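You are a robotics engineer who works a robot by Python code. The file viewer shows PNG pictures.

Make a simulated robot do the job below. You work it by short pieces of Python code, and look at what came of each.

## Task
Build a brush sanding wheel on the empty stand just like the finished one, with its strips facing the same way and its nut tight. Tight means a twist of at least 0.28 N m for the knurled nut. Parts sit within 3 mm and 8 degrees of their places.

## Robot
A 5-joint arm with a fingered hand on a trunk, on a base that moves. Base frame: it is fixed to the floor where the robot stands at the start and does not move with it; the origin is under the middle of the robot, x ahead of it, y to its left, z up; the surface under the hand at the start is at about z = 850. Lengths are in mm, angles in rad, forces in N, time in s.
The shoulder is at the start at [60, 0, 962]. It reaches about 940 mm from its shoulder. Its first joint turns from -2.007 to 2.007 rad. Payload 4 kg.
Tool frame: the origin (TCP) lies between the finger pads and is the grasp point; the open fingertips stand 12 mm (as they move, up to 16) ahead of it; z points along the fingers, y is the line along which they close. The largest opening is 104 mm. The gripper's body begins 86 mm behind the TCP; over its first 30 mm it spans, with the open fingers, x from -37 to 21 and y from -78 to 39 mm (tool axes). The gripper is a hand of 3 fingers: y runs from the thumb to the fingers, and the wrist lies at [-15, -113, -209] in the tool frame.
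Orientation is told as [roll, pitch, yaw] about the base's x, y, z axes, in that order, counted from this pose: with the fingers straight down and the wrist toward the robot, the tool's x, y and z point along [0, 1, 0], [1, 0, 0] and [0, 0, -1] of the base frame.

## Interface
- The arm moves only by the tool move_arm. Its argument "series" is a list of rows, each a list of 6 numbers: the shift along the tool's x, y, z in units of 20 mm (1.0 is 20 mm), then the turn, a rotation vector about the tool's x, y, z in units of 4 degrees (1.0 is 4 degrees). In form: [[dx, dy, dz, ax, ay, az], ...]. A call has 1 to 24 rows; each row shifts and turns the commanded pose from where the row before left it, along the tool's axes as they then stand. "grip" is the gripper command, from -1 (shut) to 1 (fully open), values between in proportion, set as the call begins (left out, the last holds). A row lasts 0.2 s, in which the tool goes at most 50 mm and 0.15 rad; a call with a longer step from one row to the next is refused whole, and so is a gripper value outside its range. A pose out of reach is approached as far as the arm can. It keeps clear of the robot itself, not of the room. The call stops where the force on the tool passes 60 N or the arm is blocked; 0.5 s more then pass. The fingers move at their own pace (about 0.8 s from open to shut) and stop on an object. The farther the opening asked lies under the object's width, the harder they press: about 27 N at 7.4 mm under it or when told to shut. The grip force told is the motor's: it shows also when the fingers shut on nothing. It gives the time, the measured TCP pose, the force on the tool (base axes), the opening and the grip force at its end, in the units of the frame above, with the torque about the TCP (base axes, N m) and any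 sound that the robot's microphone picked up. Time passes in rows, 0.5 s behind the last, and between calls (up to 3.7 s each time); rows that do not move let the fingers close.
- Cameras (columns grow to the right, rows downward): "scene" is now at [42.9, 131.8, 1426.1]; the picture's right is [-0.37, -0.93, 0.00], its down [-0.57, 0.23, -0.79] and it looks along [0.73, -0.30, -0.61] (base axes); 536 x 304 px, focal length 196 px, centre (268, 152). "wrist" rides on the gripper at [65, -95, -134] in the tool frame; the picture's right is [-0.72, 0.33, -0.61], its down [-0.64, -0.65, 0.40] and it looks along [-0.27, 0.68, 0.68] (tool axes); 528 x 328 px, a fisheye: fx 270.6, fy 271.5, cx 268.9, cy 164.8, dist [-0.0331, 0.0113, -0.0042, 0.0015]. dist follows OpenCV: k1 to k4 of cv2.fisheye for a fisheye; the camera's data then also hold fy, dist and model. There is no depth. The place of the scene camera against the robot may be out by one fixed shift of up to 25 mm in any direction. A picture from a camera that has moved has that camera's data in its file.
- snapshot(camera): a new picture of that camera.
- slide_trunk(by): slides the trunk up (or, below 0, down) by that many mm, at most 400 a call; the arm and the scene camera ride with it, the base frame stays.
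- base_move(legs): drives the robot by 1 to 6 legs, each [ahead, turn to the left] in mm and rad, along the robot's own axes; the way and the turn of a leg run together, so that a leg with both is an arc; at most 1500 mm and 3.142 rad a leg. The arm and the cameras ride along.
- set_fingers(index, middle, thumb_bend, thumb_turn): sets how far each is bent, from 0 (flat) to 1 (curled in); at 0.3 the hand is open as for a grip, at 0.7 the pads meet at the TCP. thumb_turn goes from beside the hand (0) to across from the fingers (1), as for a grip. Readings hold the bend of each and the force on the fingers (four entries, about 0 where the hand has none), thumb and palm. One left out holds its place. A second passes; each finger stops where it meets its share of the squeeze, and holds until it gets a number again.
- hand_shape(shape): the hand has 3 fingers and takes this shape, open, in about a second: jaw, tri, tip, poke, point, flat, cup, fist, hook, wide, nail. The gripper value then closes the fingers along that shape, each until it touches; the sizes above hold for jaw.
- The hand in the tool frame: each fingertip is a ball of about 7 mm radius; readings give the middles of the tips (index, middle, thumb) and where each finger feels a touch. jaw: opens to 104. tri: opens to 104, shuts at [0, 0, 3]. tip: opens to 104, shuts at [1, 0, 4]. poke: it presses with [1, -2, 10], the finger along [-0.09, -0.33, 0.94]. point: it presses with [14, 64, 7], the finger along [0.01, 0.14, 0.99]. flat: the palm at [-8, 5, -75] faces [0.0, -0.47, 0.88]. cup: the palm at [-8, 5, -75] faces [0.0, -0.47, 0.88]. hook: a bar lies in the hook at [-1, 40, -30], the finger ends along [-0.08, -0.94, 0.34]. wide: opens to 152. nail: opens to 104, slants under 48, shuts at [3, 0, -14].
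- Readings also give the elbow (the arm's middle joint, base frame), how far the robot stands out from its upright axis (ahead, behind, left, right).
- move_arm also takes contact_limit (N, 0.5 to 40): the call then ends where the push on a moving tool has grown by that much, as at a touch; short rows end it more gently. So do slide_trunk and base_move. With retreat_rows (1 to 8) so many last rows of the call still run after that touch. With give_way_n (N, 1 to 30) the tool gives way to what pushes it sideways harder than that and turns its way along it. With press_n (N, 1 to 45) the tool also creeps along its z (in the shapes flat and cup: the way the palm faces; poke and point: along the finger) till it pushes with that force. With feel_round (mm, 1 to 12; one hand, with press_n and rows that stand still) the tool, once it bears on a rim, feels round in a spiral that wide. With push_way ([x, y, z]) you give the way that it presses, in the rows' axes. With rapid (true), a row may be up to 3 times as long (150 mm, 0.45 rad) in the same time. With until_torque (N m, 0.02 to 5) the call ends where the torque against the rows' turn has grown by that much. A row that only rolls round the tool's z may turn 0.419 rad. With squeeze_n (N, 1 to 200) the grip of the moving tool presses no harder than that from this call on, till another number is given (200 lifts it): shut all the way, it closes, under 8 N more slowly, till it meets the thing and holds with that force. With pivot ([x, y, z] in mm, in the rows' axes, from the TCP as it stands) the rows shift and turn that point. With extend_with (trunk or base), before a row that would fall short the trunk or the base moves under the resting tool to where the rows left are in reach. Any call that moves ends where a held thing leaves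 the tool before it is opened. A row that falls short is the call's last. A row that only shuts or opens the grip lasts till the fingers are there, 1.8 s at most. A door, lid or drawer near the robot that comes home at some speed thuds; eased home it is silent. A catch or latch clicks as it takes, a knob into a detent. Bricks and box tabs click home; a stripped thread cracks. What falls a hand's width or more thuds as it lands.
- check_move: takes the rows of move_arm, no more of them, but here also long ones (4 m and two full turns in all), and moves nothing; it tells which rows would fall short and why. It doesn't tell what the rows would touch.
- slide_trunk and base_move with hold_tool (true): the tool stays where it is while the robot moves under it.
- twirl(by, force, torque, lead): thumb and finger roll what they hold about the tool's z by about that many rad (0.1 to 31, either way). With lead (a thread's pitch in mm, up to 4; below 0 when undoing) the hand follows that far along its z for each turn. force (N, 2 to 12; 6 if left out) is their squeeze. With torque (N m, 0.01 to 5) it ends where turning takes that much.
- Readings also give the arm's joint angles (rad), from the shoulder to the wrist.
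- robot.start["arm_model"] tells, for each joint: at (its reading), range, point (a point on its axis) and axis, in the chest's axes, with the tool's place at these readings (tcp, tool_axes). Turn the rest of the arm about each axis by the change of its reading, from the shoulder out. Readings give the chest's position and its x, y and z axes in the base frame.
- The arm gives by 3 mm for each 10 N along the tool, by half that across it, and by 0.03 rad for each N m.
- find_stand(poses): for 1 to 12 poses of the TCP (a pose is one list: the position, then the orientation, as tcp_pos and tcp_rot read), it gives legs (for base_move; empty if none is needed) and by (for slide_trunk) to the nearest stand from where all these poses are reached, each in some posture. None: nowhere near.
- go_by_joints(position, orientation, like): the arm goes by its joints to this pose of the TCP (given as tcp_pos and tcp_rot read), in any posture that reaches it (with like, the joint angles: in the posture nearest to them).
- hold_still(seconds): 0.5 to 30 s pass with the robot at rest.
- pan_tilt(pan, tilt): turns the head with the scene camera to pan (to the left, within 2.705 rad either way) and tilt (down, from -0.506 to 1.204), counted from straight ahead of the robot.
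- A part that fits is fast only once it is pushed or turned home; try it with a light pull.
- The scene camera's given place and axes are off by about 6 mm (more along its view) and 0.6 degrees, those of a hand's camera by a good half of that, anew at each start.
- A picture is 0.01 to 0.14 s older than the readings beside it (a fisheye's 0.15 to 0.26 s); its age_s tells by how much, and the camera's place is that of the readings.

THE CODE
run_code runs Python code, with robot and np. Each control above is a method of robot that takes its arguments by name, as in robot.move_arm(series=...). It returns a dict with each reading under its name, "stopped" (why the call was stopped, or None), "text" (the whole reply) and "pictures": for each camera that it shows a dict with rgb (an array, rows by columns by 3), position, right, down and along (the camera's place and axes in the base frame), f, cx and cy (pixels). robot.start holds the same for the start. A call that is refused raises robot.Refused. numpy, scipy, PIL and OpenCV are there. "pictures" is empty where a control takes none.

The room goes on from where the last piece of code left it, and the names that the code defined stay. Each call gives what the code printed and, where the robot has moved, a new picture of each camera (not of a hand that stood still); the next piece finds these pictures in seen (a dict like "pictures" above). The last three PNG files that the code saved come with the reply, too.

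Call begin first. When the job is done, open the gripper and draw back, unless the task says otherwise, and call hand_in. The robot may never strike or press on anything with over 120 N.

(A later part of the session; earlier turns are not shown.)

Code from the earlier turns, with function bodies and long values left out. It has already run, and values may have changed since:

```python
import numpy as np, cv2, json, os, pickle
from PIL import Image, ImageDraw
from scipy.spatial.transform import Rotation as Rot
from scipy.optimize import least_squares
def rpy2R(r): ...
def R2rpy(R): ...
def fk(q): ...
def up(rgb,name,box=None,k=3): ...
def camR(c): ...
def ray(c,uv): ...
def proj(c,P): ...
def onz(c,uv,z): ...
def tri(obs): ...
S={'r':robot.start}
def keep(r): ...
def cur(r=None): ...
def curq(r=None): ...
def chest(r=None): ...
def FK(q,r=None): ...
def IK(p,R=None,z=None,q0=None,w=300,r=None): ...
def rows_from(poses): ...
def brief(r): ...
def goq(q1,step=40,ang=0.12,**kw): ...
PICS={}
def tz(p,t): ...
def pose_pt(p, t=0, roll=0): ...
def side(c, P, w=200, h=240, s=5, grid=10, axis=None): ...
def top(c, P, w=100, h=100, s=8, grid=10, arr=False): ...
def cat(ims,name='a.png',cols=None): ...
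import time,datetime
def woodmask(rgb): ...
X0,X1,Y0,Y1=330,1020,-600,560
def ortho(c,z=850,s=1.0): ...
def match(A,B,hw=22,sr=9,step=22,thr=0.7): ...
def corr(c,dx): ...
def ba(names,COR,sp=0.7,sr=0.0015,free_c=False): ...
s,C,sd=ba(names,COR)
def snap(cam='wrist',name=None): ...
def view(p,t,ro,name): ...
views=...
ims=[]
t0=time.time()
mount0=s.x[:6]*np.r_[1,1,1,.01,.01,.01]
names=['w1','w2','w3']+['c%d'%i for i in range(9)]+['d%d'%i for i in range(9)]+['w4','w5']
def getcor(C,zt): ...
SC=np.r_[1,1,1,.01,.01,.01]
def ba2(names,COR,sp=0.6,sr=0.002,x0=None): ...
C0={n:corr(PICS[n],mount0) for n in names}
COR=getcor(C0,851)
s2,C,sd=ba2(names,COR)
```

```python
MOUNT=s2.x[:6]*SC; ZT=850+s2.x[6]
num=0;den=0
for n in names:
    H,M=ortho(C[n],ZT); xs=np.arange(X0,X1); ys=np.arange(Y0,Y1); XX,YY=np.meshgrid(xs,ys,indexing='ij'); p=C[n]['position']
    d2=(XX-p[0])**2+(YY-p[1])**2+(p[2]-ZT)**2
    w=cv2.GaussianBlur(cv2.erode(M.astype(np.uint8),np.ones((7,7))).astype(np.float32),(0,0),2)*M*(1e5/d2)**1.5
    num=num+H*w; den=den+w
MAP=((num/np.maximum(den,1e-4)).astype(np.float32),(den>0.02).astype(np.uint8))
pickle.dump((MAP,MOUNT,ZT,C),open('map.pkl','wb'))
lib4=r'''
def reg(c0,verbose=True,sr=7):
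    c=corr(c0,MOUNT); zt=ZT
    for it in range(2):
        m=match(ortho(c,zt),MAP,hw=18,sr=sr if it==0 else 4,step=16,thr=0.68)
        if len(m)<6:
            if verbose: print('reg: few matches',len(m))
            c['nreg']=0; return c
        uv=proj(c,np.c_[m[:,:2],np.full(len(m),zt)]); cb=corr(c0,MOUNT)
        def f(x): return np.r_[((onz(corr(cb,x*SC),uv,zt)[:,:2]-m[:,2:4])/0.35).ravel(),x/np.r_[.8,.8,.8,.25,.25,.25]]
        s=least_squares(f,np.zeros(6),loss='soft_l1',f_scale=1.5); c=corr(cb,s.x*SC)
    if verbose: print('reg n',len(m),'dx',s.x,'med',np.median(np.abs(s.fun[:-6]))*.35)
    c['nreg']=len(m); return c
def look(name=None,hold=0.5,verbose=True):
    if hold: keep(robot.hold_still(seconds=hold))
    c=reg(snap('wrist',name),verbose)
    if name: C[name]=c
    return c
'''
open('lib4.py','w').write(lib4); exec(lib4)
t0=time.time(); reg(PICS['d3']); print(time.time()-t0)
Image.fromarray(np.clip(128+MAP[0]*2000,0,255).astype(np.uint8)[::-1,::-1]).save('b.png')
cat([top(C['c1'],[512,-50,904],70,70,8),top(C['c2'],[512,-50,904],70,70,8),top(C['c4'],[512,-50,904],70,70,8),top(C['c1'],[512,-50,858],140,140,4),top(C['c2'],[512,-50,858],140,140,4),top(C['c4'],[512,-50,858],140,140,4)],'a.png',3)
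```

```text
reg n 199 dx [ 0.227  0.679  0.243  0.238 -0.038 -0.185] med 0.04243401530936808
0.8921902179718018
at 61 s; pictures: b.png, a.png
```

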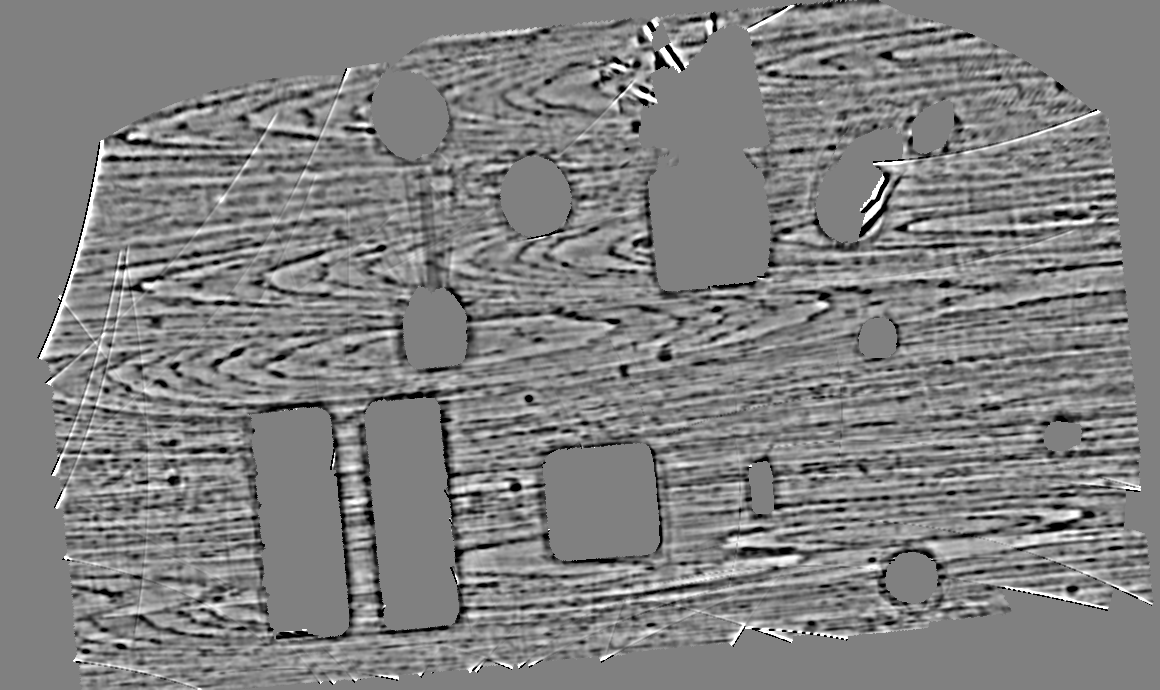

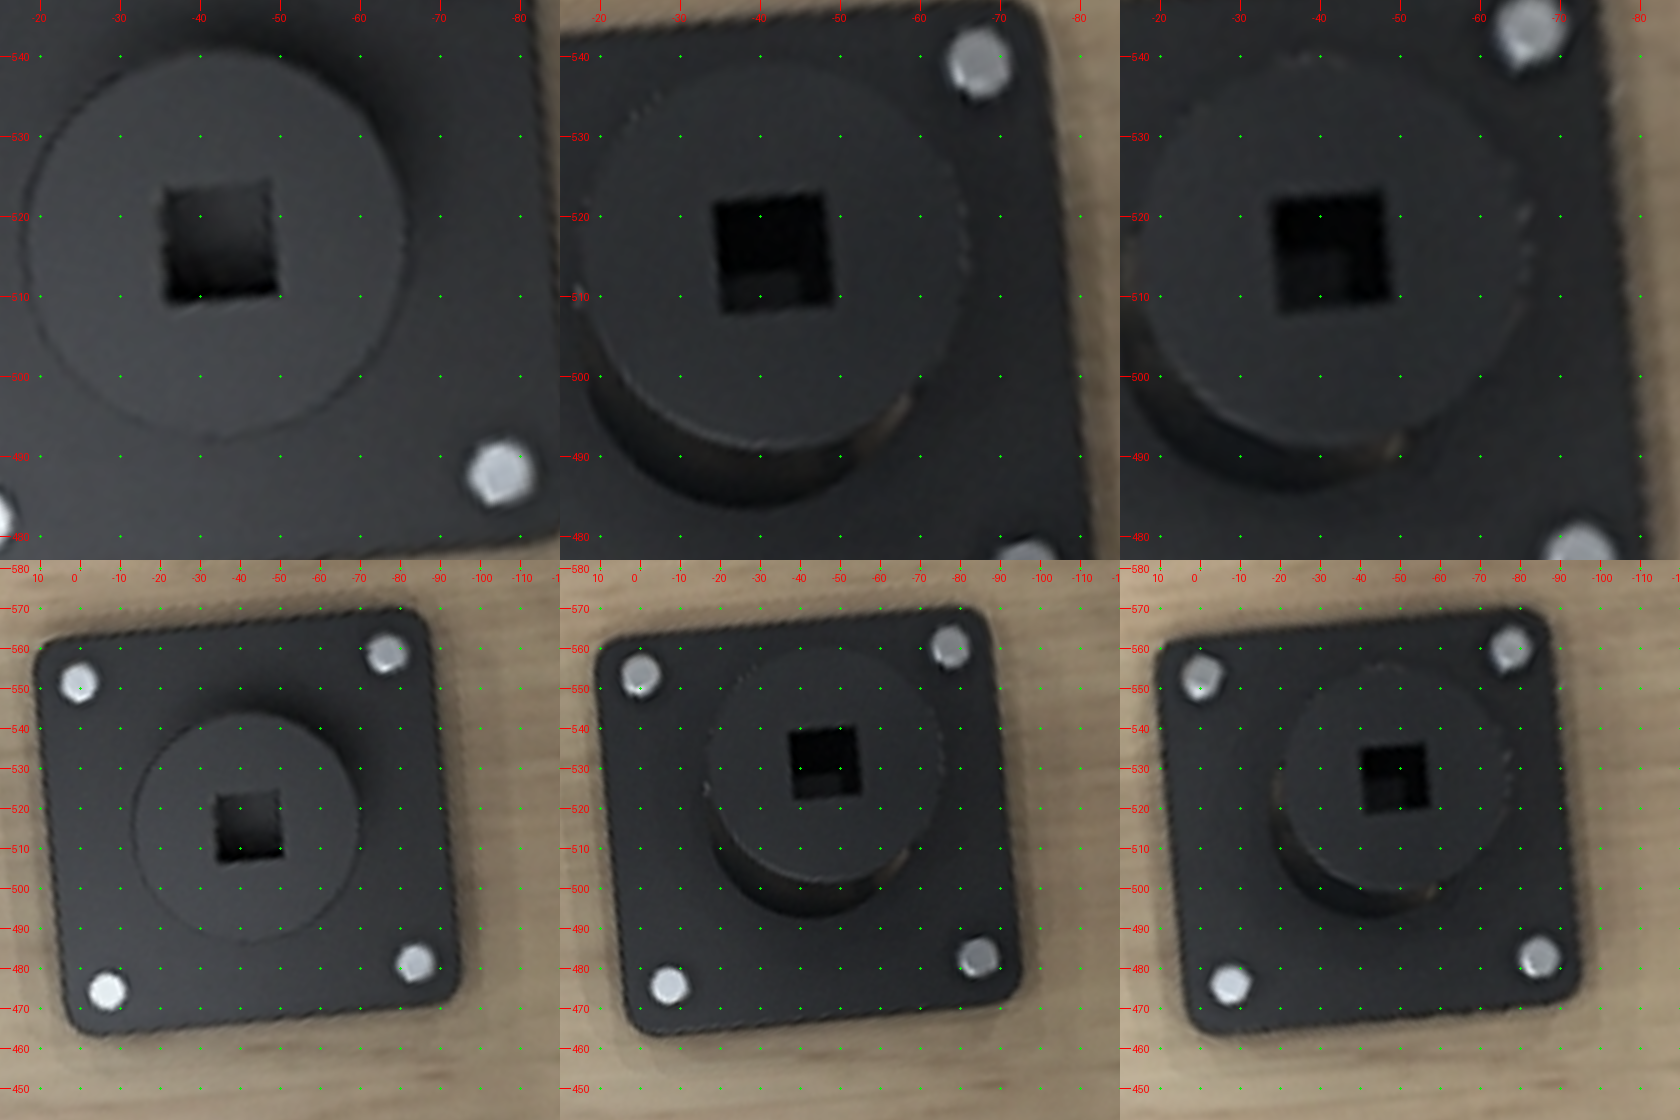

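```python
cat([side(C['d4'],[680,122,935],70,190,6),side(C['d2'],[680,122,935],70,190,6),side(C['c0'],[680,122,935],70,190,6),side(C['c7'],[680,122,935],70,190,6)],'a.png')
cat([top(C[n],[680,122,882],70,70,8) for n in ['d3','d2','d4','c7','c5','c6']],'b.png',3)
cat([top(C[n],[510,140,918],80,250,5) for n in ['d2','d3','c5','c6']],'c.png')
```

```text
at 61 s; pictures: a.png, b.png, c.png
```

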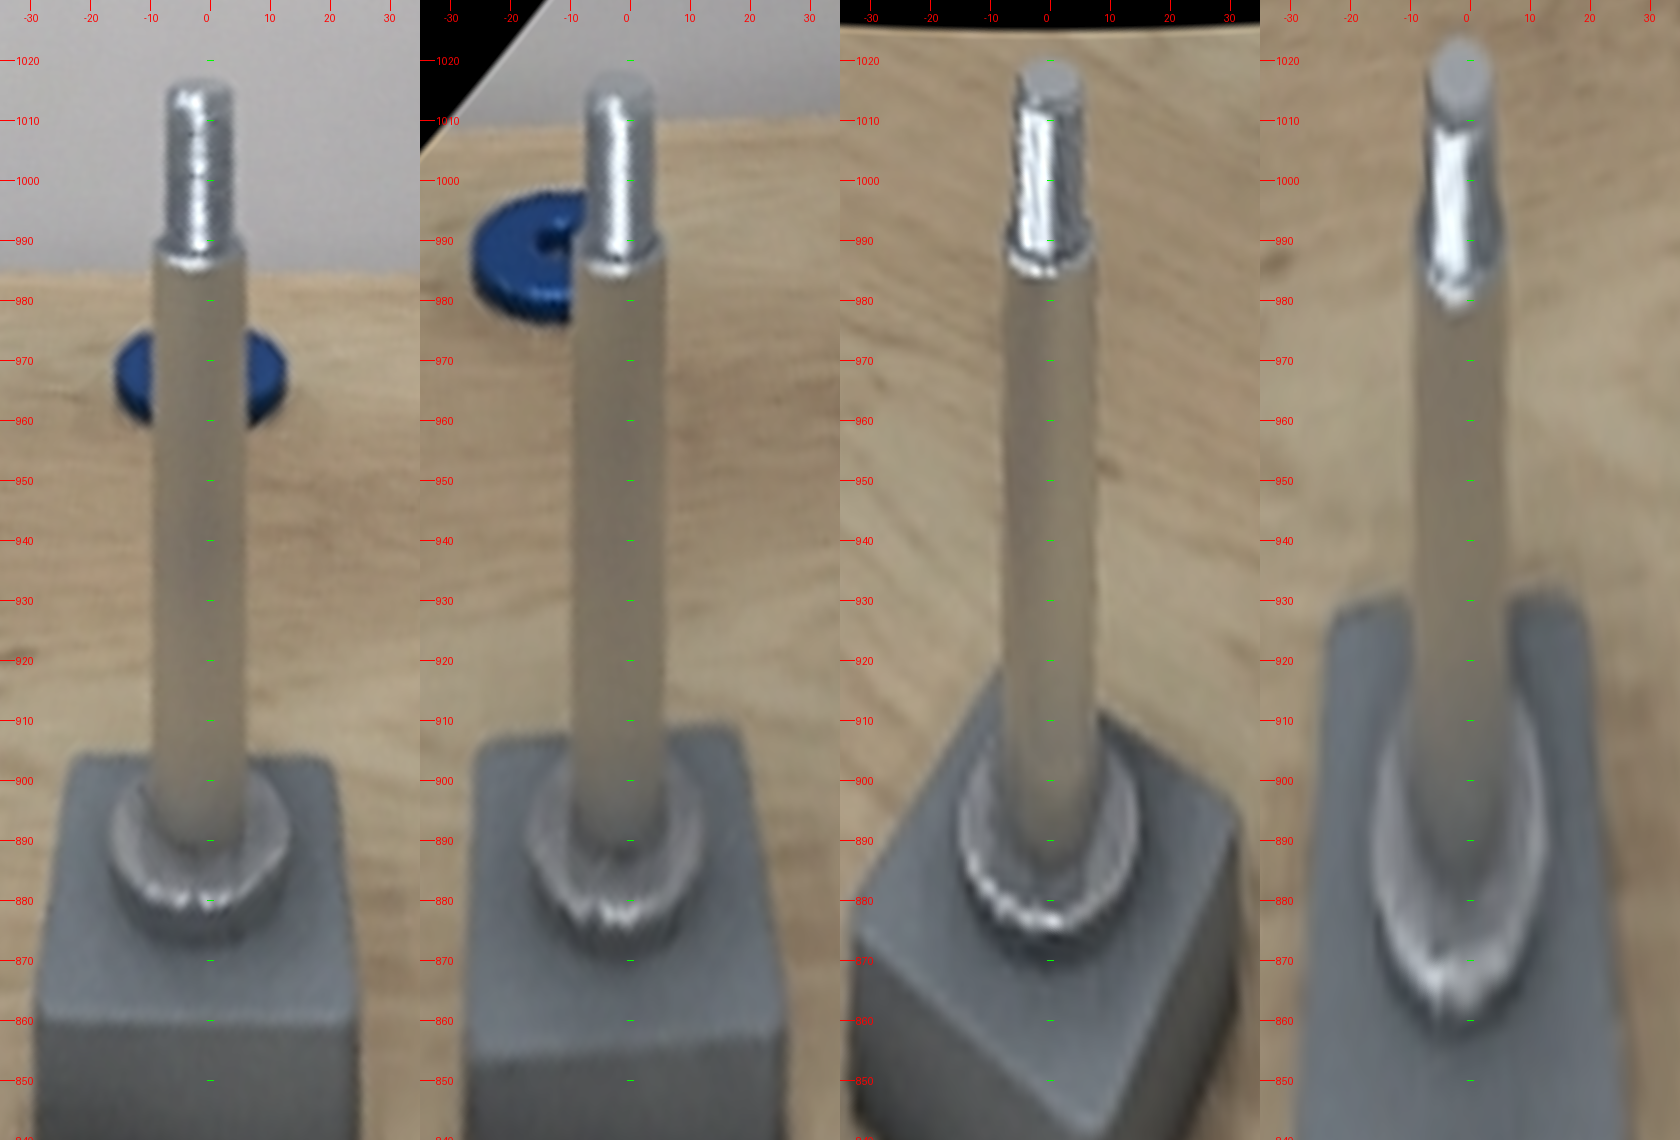

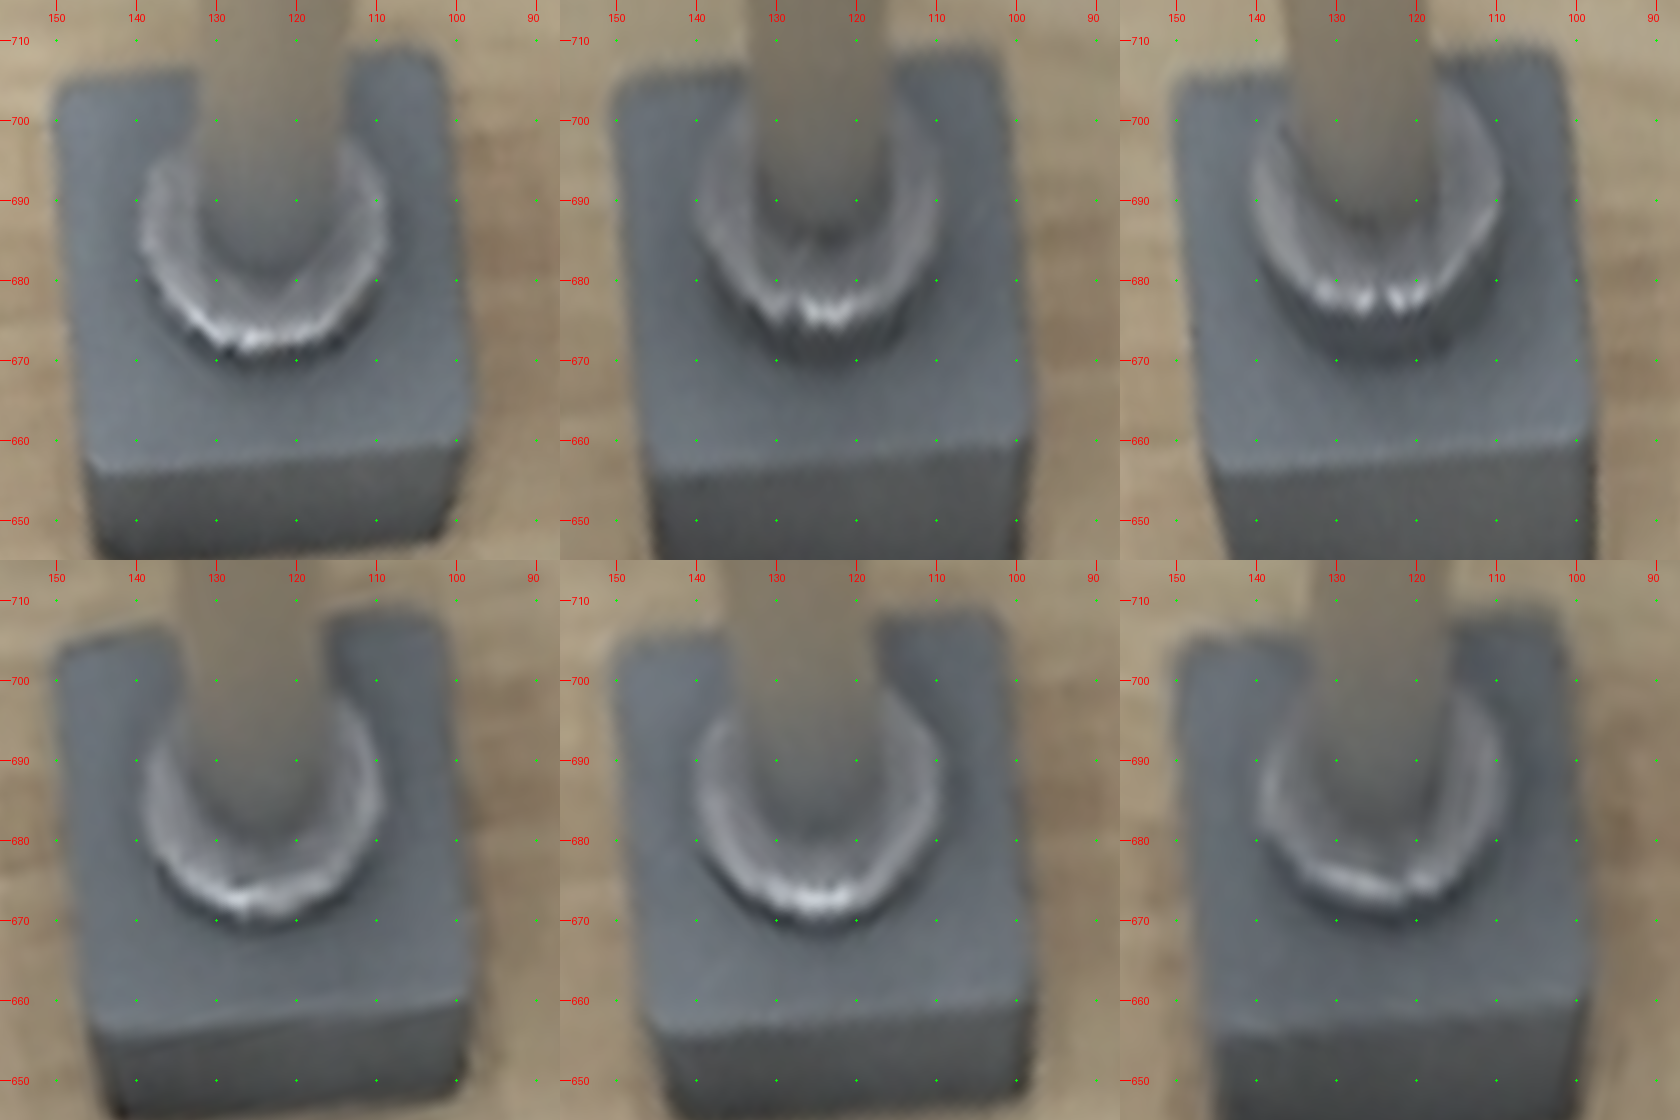

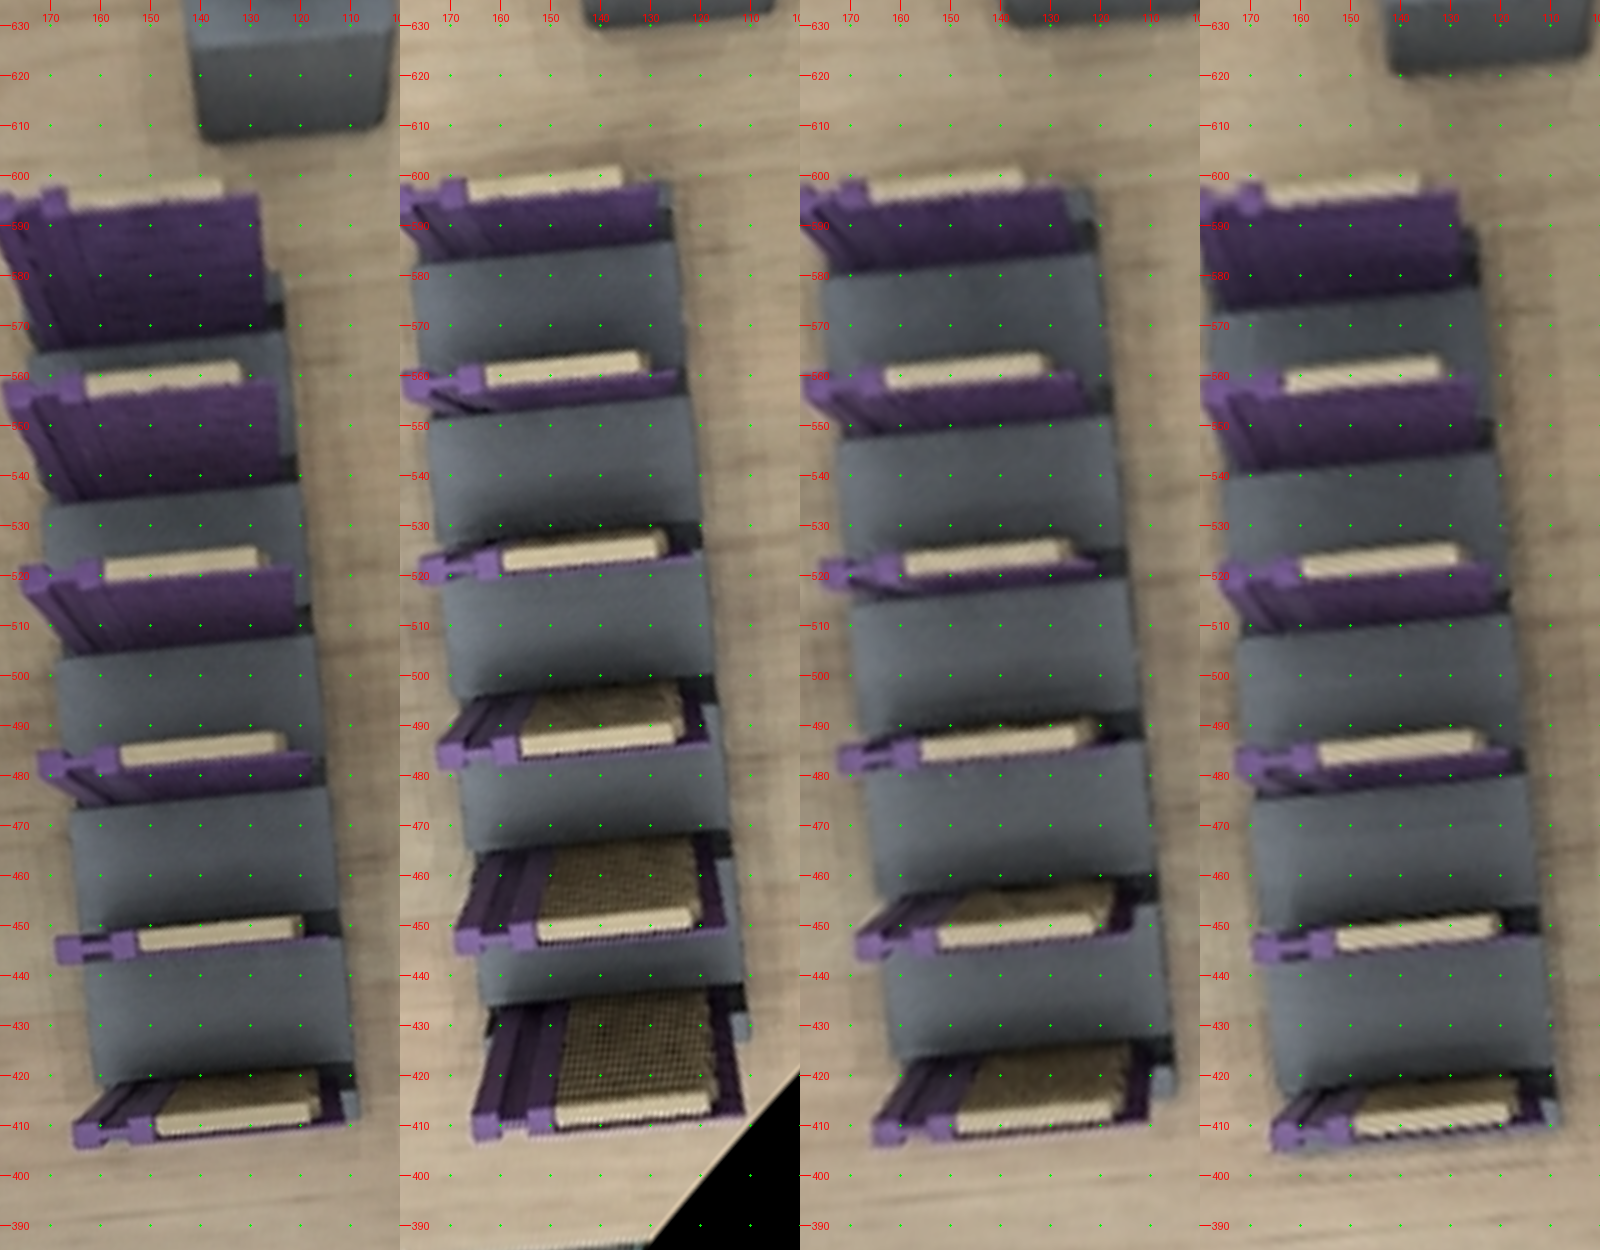

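```python
cat([top(C['w3'],[800,-298,915],70,70,8),top(C['d8'],[800,-298,915],70,70,8),top(C['w2'],[800,-298,915],70,70,8),top(C['w3'],[891,-372,865],70,70,8),top(C['d8'],[891,-372,865],70,70,8),top(C['d8'],[681,-320,854],70,70,8)],'a.png',3)
cat([top(C['d6'],[445,-352,865],70,70,8),top(C['d7'],[583,-503,867],70,70,8),top(C['d6'],[583,-503,867],70,70,8),top(C['w3'],[822,24,859],70,70,8),top(C['c7'],[822,24,859],70,70,8),top(C['c7'],[905,150,859],70,70,8)],'b.png',3)
q,e=pose_pt([520,-200,1060],0); r=goq(q)
ims=[]
for pan,tilt in [(0.3,1.2),(-1.3,1.2),(1.5,1.2),(-2.5,1.0)]:
    r=keep(robot.pan_tilt(pan=pan,tilt=tilt)); c=snap('scene','room%.1f'%pan); ims.append(up(c['rgb'],None,None,1.5))
cat(ims,'c.png',2)
for p in ([891,-372,862],[905,150,858],[800,-298,900]):
    for yaw in (-0.3,0,0.2):
        try: print(p,yaw,robot.find_stand(poses=[p+[0,0,yaw]])['text'])
        except Exception as ex: print(ex)
```

```text
t 62.6 pos [519.3, -199.0, 1059.4] rot [-0.001, 0.003, -0.442] F [0.1, -0.5, 0.2] M [-0.01, 0.01, 0.01] w 103.8 gf 0.0 stop None
[891, -372, 862] -0.3 legs: None
by: None
[891, -372, 862] 0 legs: None
by: None
[891, -372, 862] 0.2 legs: None
by: None
[905, 150, 858] -0.3 legs: None
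by: None
[905, 150, 858] 0 legs: [[0.0, 1.107], [167.7, 0.0], [0.0, -1.107]]
by: 100.0
[905, 150, 858] 0.2 legs: None
by: None
[800, -298, 900] -0.3 legs: None
by: None
[800, -298, 900] 0 legs: None
by: None
[800, -298, 900] 0.2 legs: None
by: None
at 73 s; pictures: scene, wrist, a.png, b.png, c.png
```

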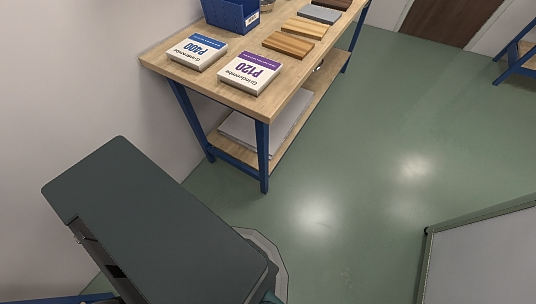

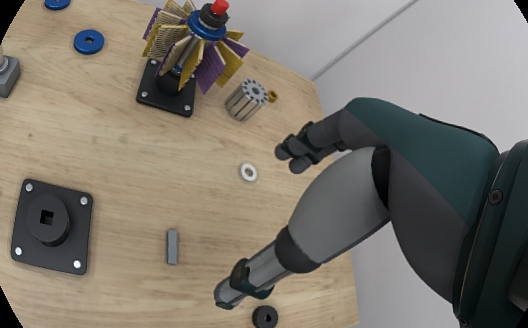

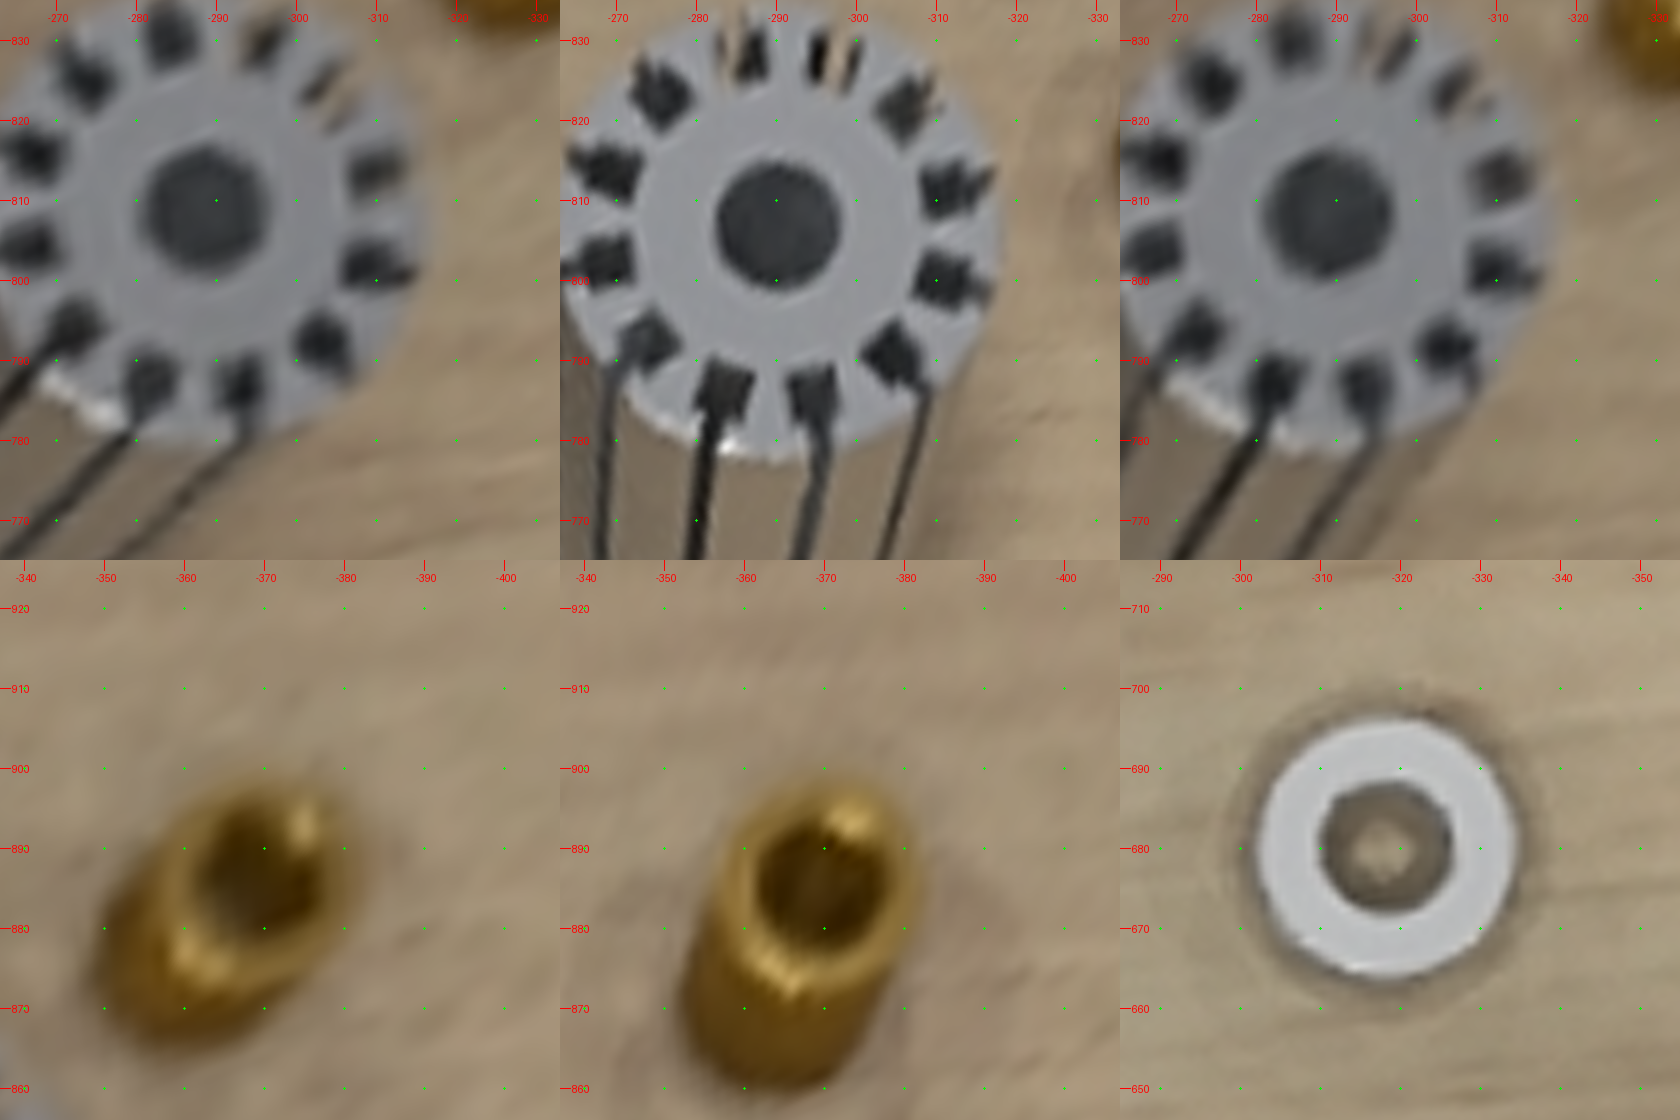

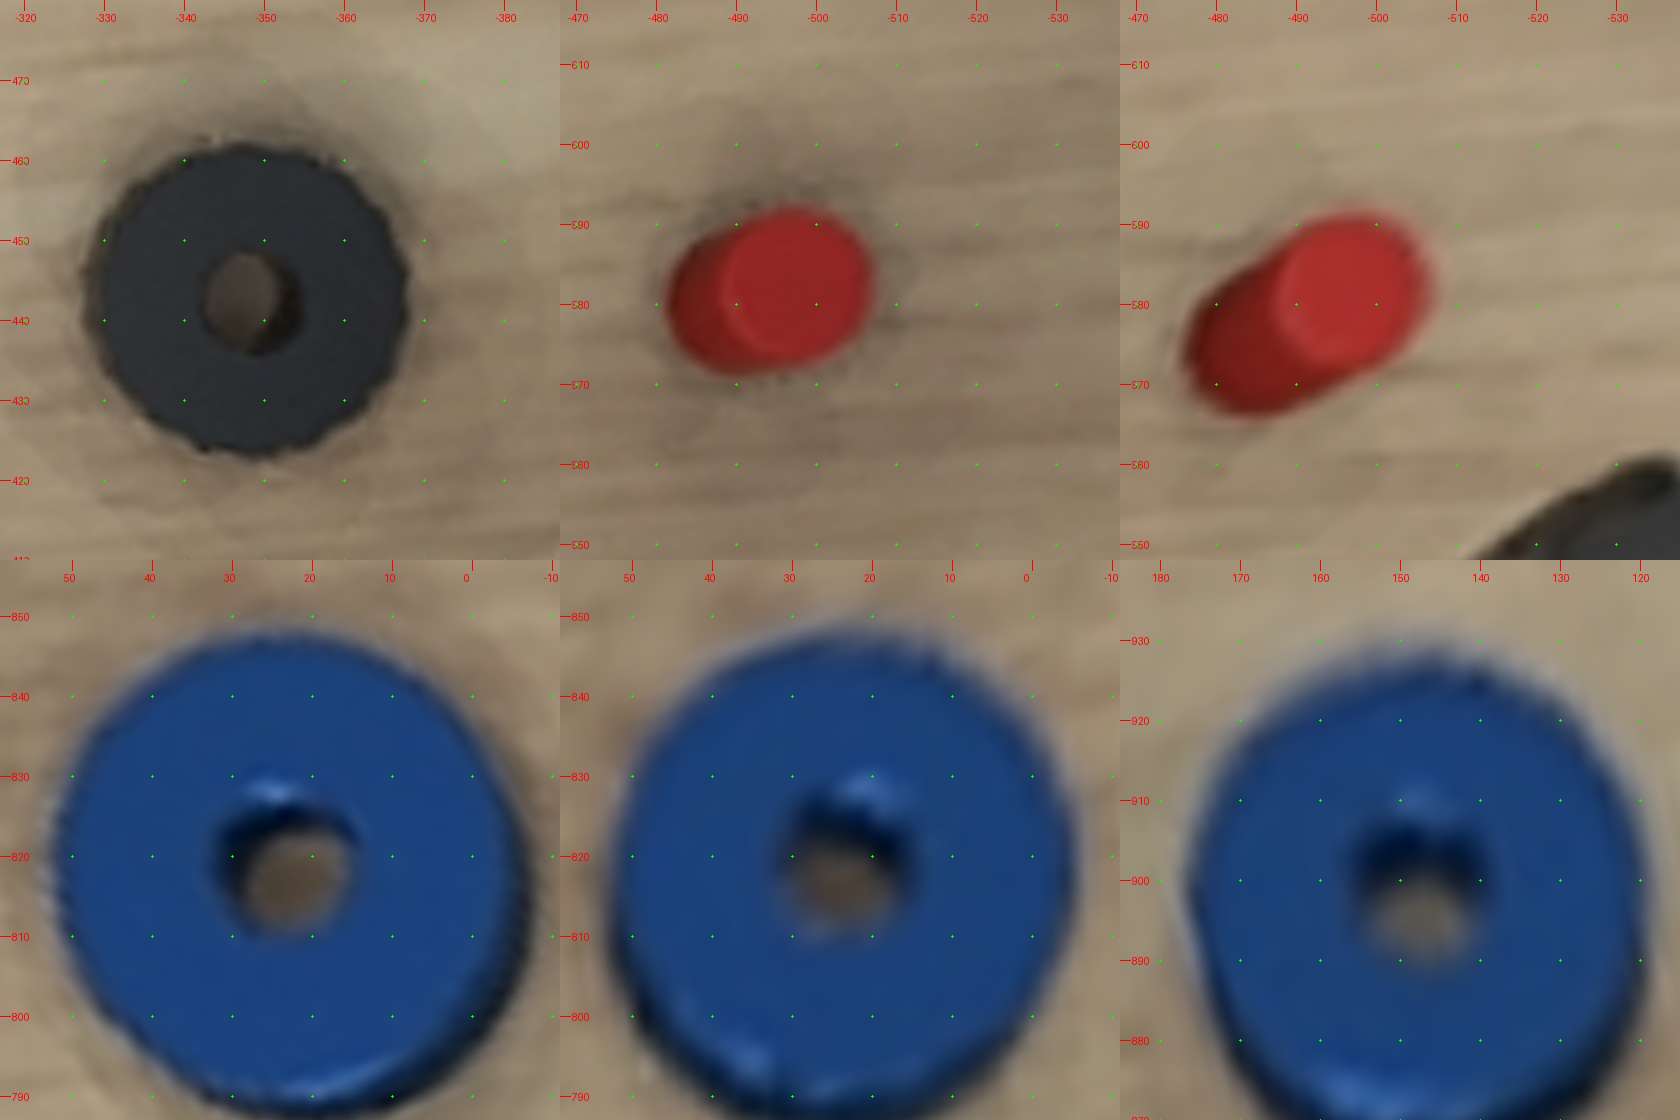

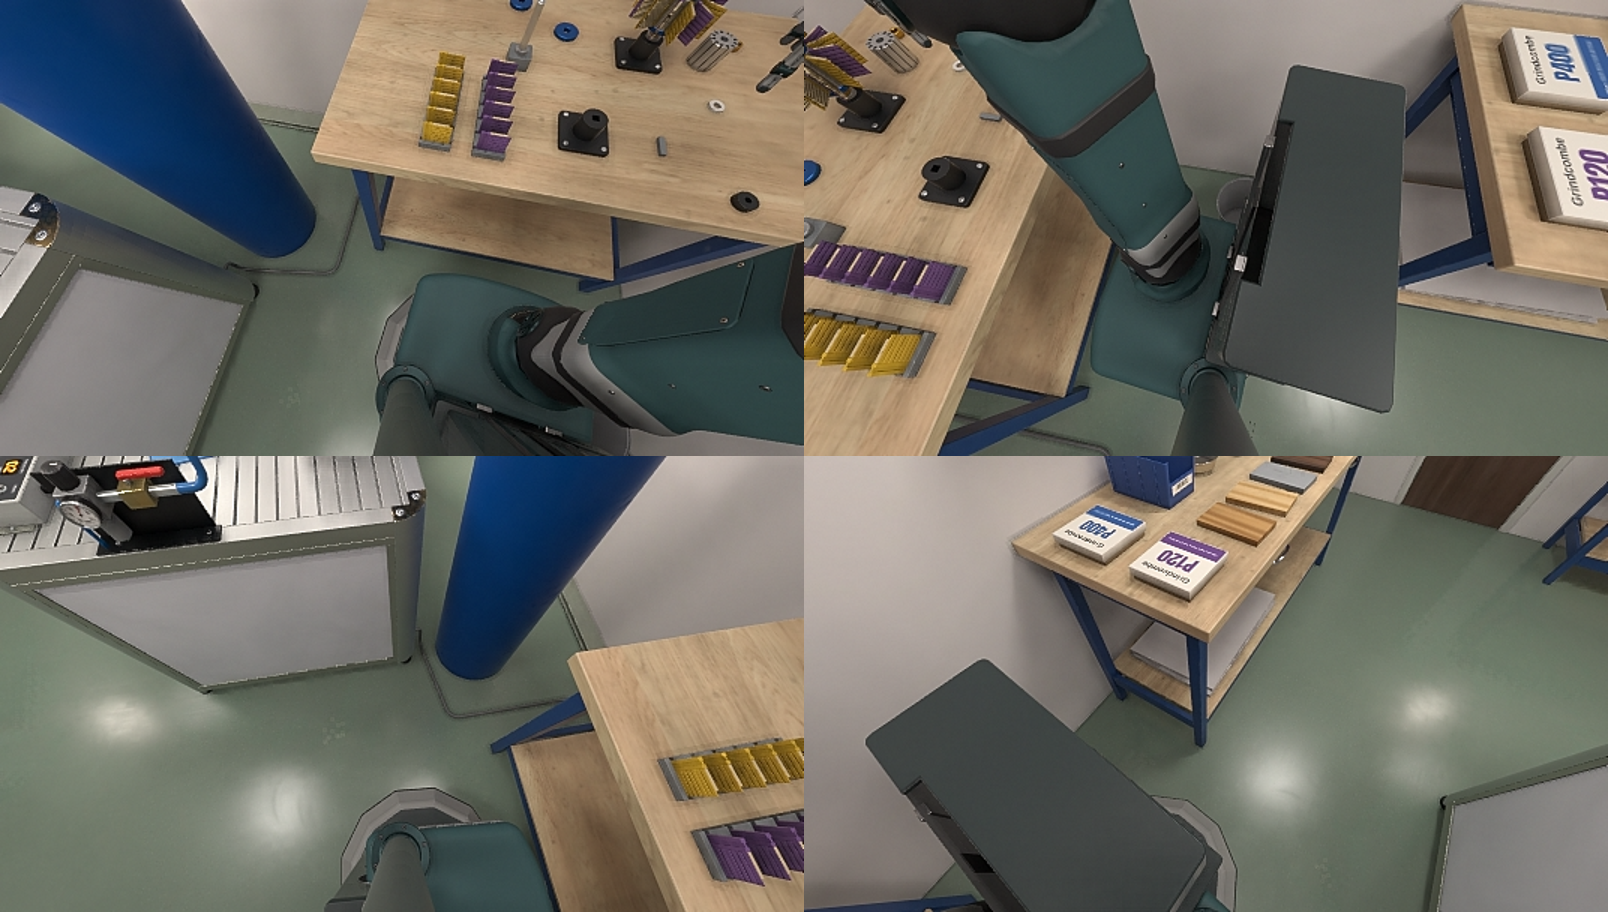

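```python
A=PICS['room0.3'];B=PICS['room-1.3'];Cc=PICS['room1.5'];D=PICS['room-2.5']
k=1.5
print('left leg foot',onz(A,(380/k,249/k),0),onz(Cc,(495/k,(750-456)/k),0))
print('right leg foot',onz(A,(583/k,289/k),0))
print('shelf front',[onz(A,[(384/k,231/k),(612/k,276/k)],z) for z in (150,200,250)])
print('table edge',onz(A,[(313/k,155/k),(600/k,207/k),(800/k,245/k)],850))
print('carriage',[onz(A,[(420/k,278/k),(500/k,281/k),(560/k,303/k)],z) for z in (780,820)])
print('bin',[onz(B,[((1218-804)/k,205/k),((1245-804)/k,180/k)],z) for z in (0,300)])
print('wall',onz(B,[((1180-804)/k,165/k),((1250-804)/k,178/k)],0))
print('bench',onz(D,[((1210-804)/k,(637-456)/k),((1013-804)/k,(541-456)/k)],850),onz(D,((1200-804)/k,(745-456)/k),0))
print('machine',onz(Cc,[(408/k,(662-456)/k),(207/k,(692-456)/k)],0))
print('pillar',onz(Cc,[(470/k,(680-456)/k)],0))
print('base',[onz(Cc,[(420/k,(788-456)/k),(342/k,(860-456)/k),(480/k,(805-456)/k)],z) for z in (200,300)])
print(S['r']['stands out'])
for p,yaws in (([887,-369,862],(-0.6,-0.45,-0.35,-0.3,-0.25,-0.2,-0.15,-0.1)),([807,-289,900],(-0.4,-0.35,-0.3,-0.2,-0.1))):
    for yaw in yaws:
        print(p,yaw,robot.find_stand(poses=[p+[0,0,yaw]])['text'].replace('\n',' '))
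```

```text
left leg foot [[377.016 419.71    0.   ]] [[387.856 414.685   0.   ]]
right leg foot [[ 470.695 -541.907    0.   ]]
shelf front [array([[ 420.752,  404.703,  150.   ],
       [ 511.01 , -573.769,  150.   ]]), array([[ 403.765,  396.057,  200.   ],
       [ 490.345, -542.532,  200.   ]]), array([[ 386.778,  387.412,  250.   ],
       [ 469.679, -511.295,  250.   ]])]
table edge [[ 301.957  481.768  850.   ]
 [ 356.205 -107.2    850.   ]
 [ 385.893 -470.39   850.   ]]
carriage [array([[131.235, 193.424, 780.   ],
       [173.142,  36.571, 780.   ],
       [164.853, -84.58 , 780.   ]]), array([[122.706, 193.368, 820.   ],
       [161.803,  47.03 , 820.   ],
       [154.07 , -65.999, 820.   ]])]
bin [array([[  74.3  , -544.832,    0.   ],
       [ -27.51 , -726.346,    0.   ]]), array([[  48.935, -402.485,  300.   ],
       [ -30.69 , -544.444,  300.   ]])]
wall [[ 335.279 -723.278    0.   ]
 [ -50.639 -745.478    0.   ]]
bench [[-523.279 -161.702  850.   ]
 [-473.448 -903.185  850.   ]] [[-540.6   -224.023    0.   ]]
machine [[  24.457  890.929    0.   ]
 [-982.533  801.047    0.   ]]
pillar [[327.651 768.006   0.   ]]
base [array([[  15.293,  270.527,  200.   ],
       [-277.851,   55.463,  200.   ],
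       [ 230.61 ,  195.116,  200.   ]]), array([[   9.319,  267.907,  300.   ],
       [-258.912,   71.12 ,  300.   ],
       [ 206.338,  198.905,  300.   ]])]
[589.0, 286.0, 326.0, 326.0]
[887, -369, 862] -0.6 legs: None by: None
[887, -369, 862] -0.45 legs: None by: None
[887, -369, 862] -0.35 legs: None by: None
[887, -369, 862] -0.3 legs: None by: None
[887, -369, 862] -0.25 legs: None by: None
[887, -369, 862] -0.2 legs: None by: None
[887, -369, 862] -0.15 legs: None by: None
[887, -369, 862] -0.1 legs: None by: None
[807, -289, 900] -0.4 legs: [[75.0, 0.0], [0.0, -0.262]] by: 100.0
[807, -289, 900] -0.35 legs: [[75.0, 0.0], [0.0, -1.047]] by: 100.0
[807, -289, 900] -0.3 legs: None by: None
[807, -289, 900] -0.2 legs: None by: None
[807, -289, 900] -0.1 legs: None by: None
at 73 s; pictures: scene, wrist
```

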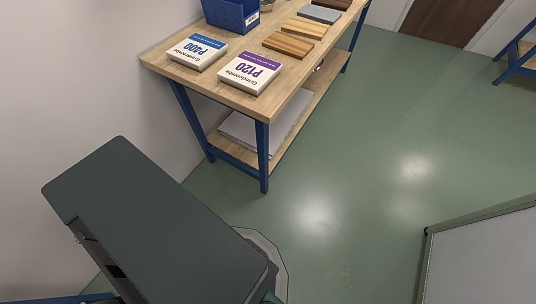

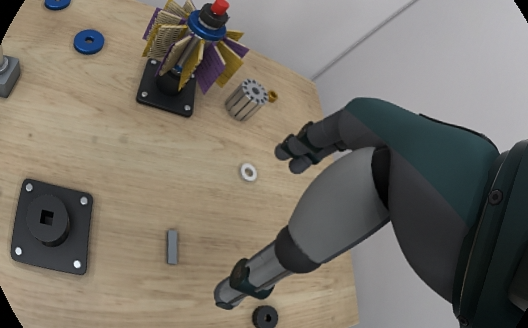

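```python
r=keep(robot.slide_trunk(by=200)); brief(r); print(r['chest position'])
keep(robot.pan_tilt(pan=-0.2,tilt=0.85))
ims=[]
for i,(p,t) in enumerate([([260,-330,1080],-0.5),([150,-380,1080],-0.5)]):
    c=view(p,t,0,'e%d'%i)
    if c: ims.append(up(c['rgb'],None,None,2))
cat(ims,'a.png',1)
```

```text
t 75.5 pos [521.3, -199.9, 1260.1] rot [-0.001, 0.003, -0.442] F [0.0, -0.9, 0.2] M [-0.02, 0.0, -0.02] w 103.8 gf 0.1 stop None
[-0.4, -0.1, 1160.5]
t 80.5 pos [262.4, -329.9, 1079.5] rot [0.001, 0.501, -1.061] F [0.4, 0.0, 0.0] M [0.02, -0.01, -0.01] w 103.8 gf 0.1 stop None
t 82.1 pos [151.2, -380.6, 1079.4] rot [0.002, 0.503, -1.385] F [-1.0, -0.4, 0.0] M [0.01, 0.01, 0.0] w 103.8 gf 0.0 stop None
at 83 s; pictures: scene, wrist, a.png
```

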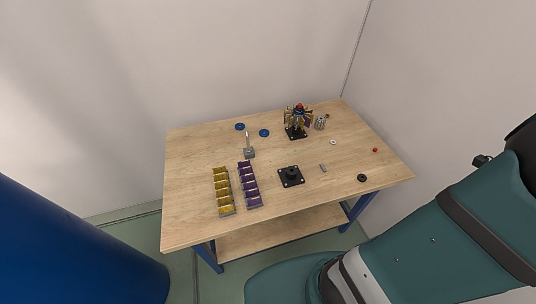

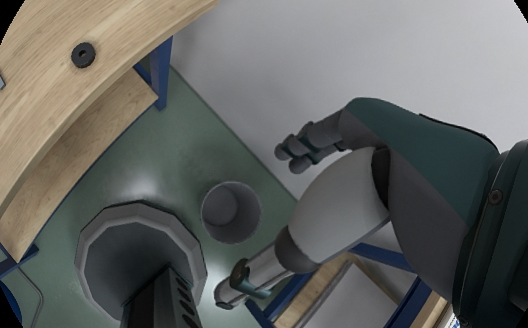

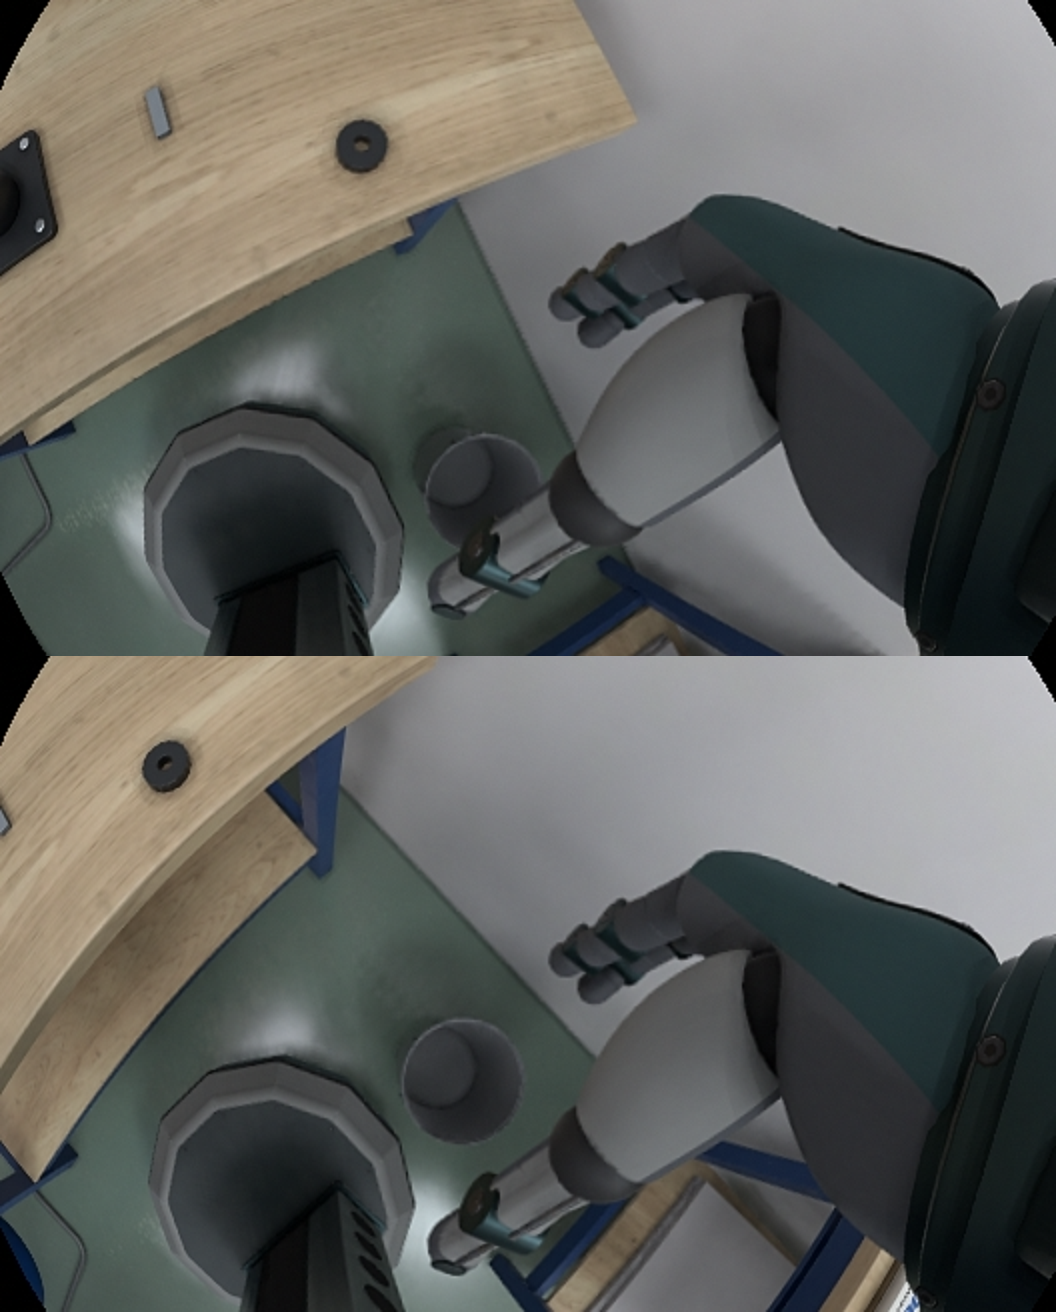

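```python
e0=corr(PICS['e0'],MOUNT); e1=corr(PICS['e1'],MOUNT)
print('shelf corners',tri([(e0,(412/2,236/2)),(e1,(316/2,(850-656)/2))]),tri([(e0,(30/2,444/2)),(e1,(37/2,(1182-656)/2))]))
cat([top(e1,[50,-100,z],1300,1000,0.8,100) for z in (150,300)],'a.png',1)
```

```text
shelf corners (array([ 453.528, -500.342,  269.208]), [array([ 0.6, -0.3]), array([-0.5,  0.5])]) (array([388.534, 476.102, 129.332]), [array([-0.3, -0.4]), array([0.3, 0.3])])
at 83 s; pictures: a.png
```

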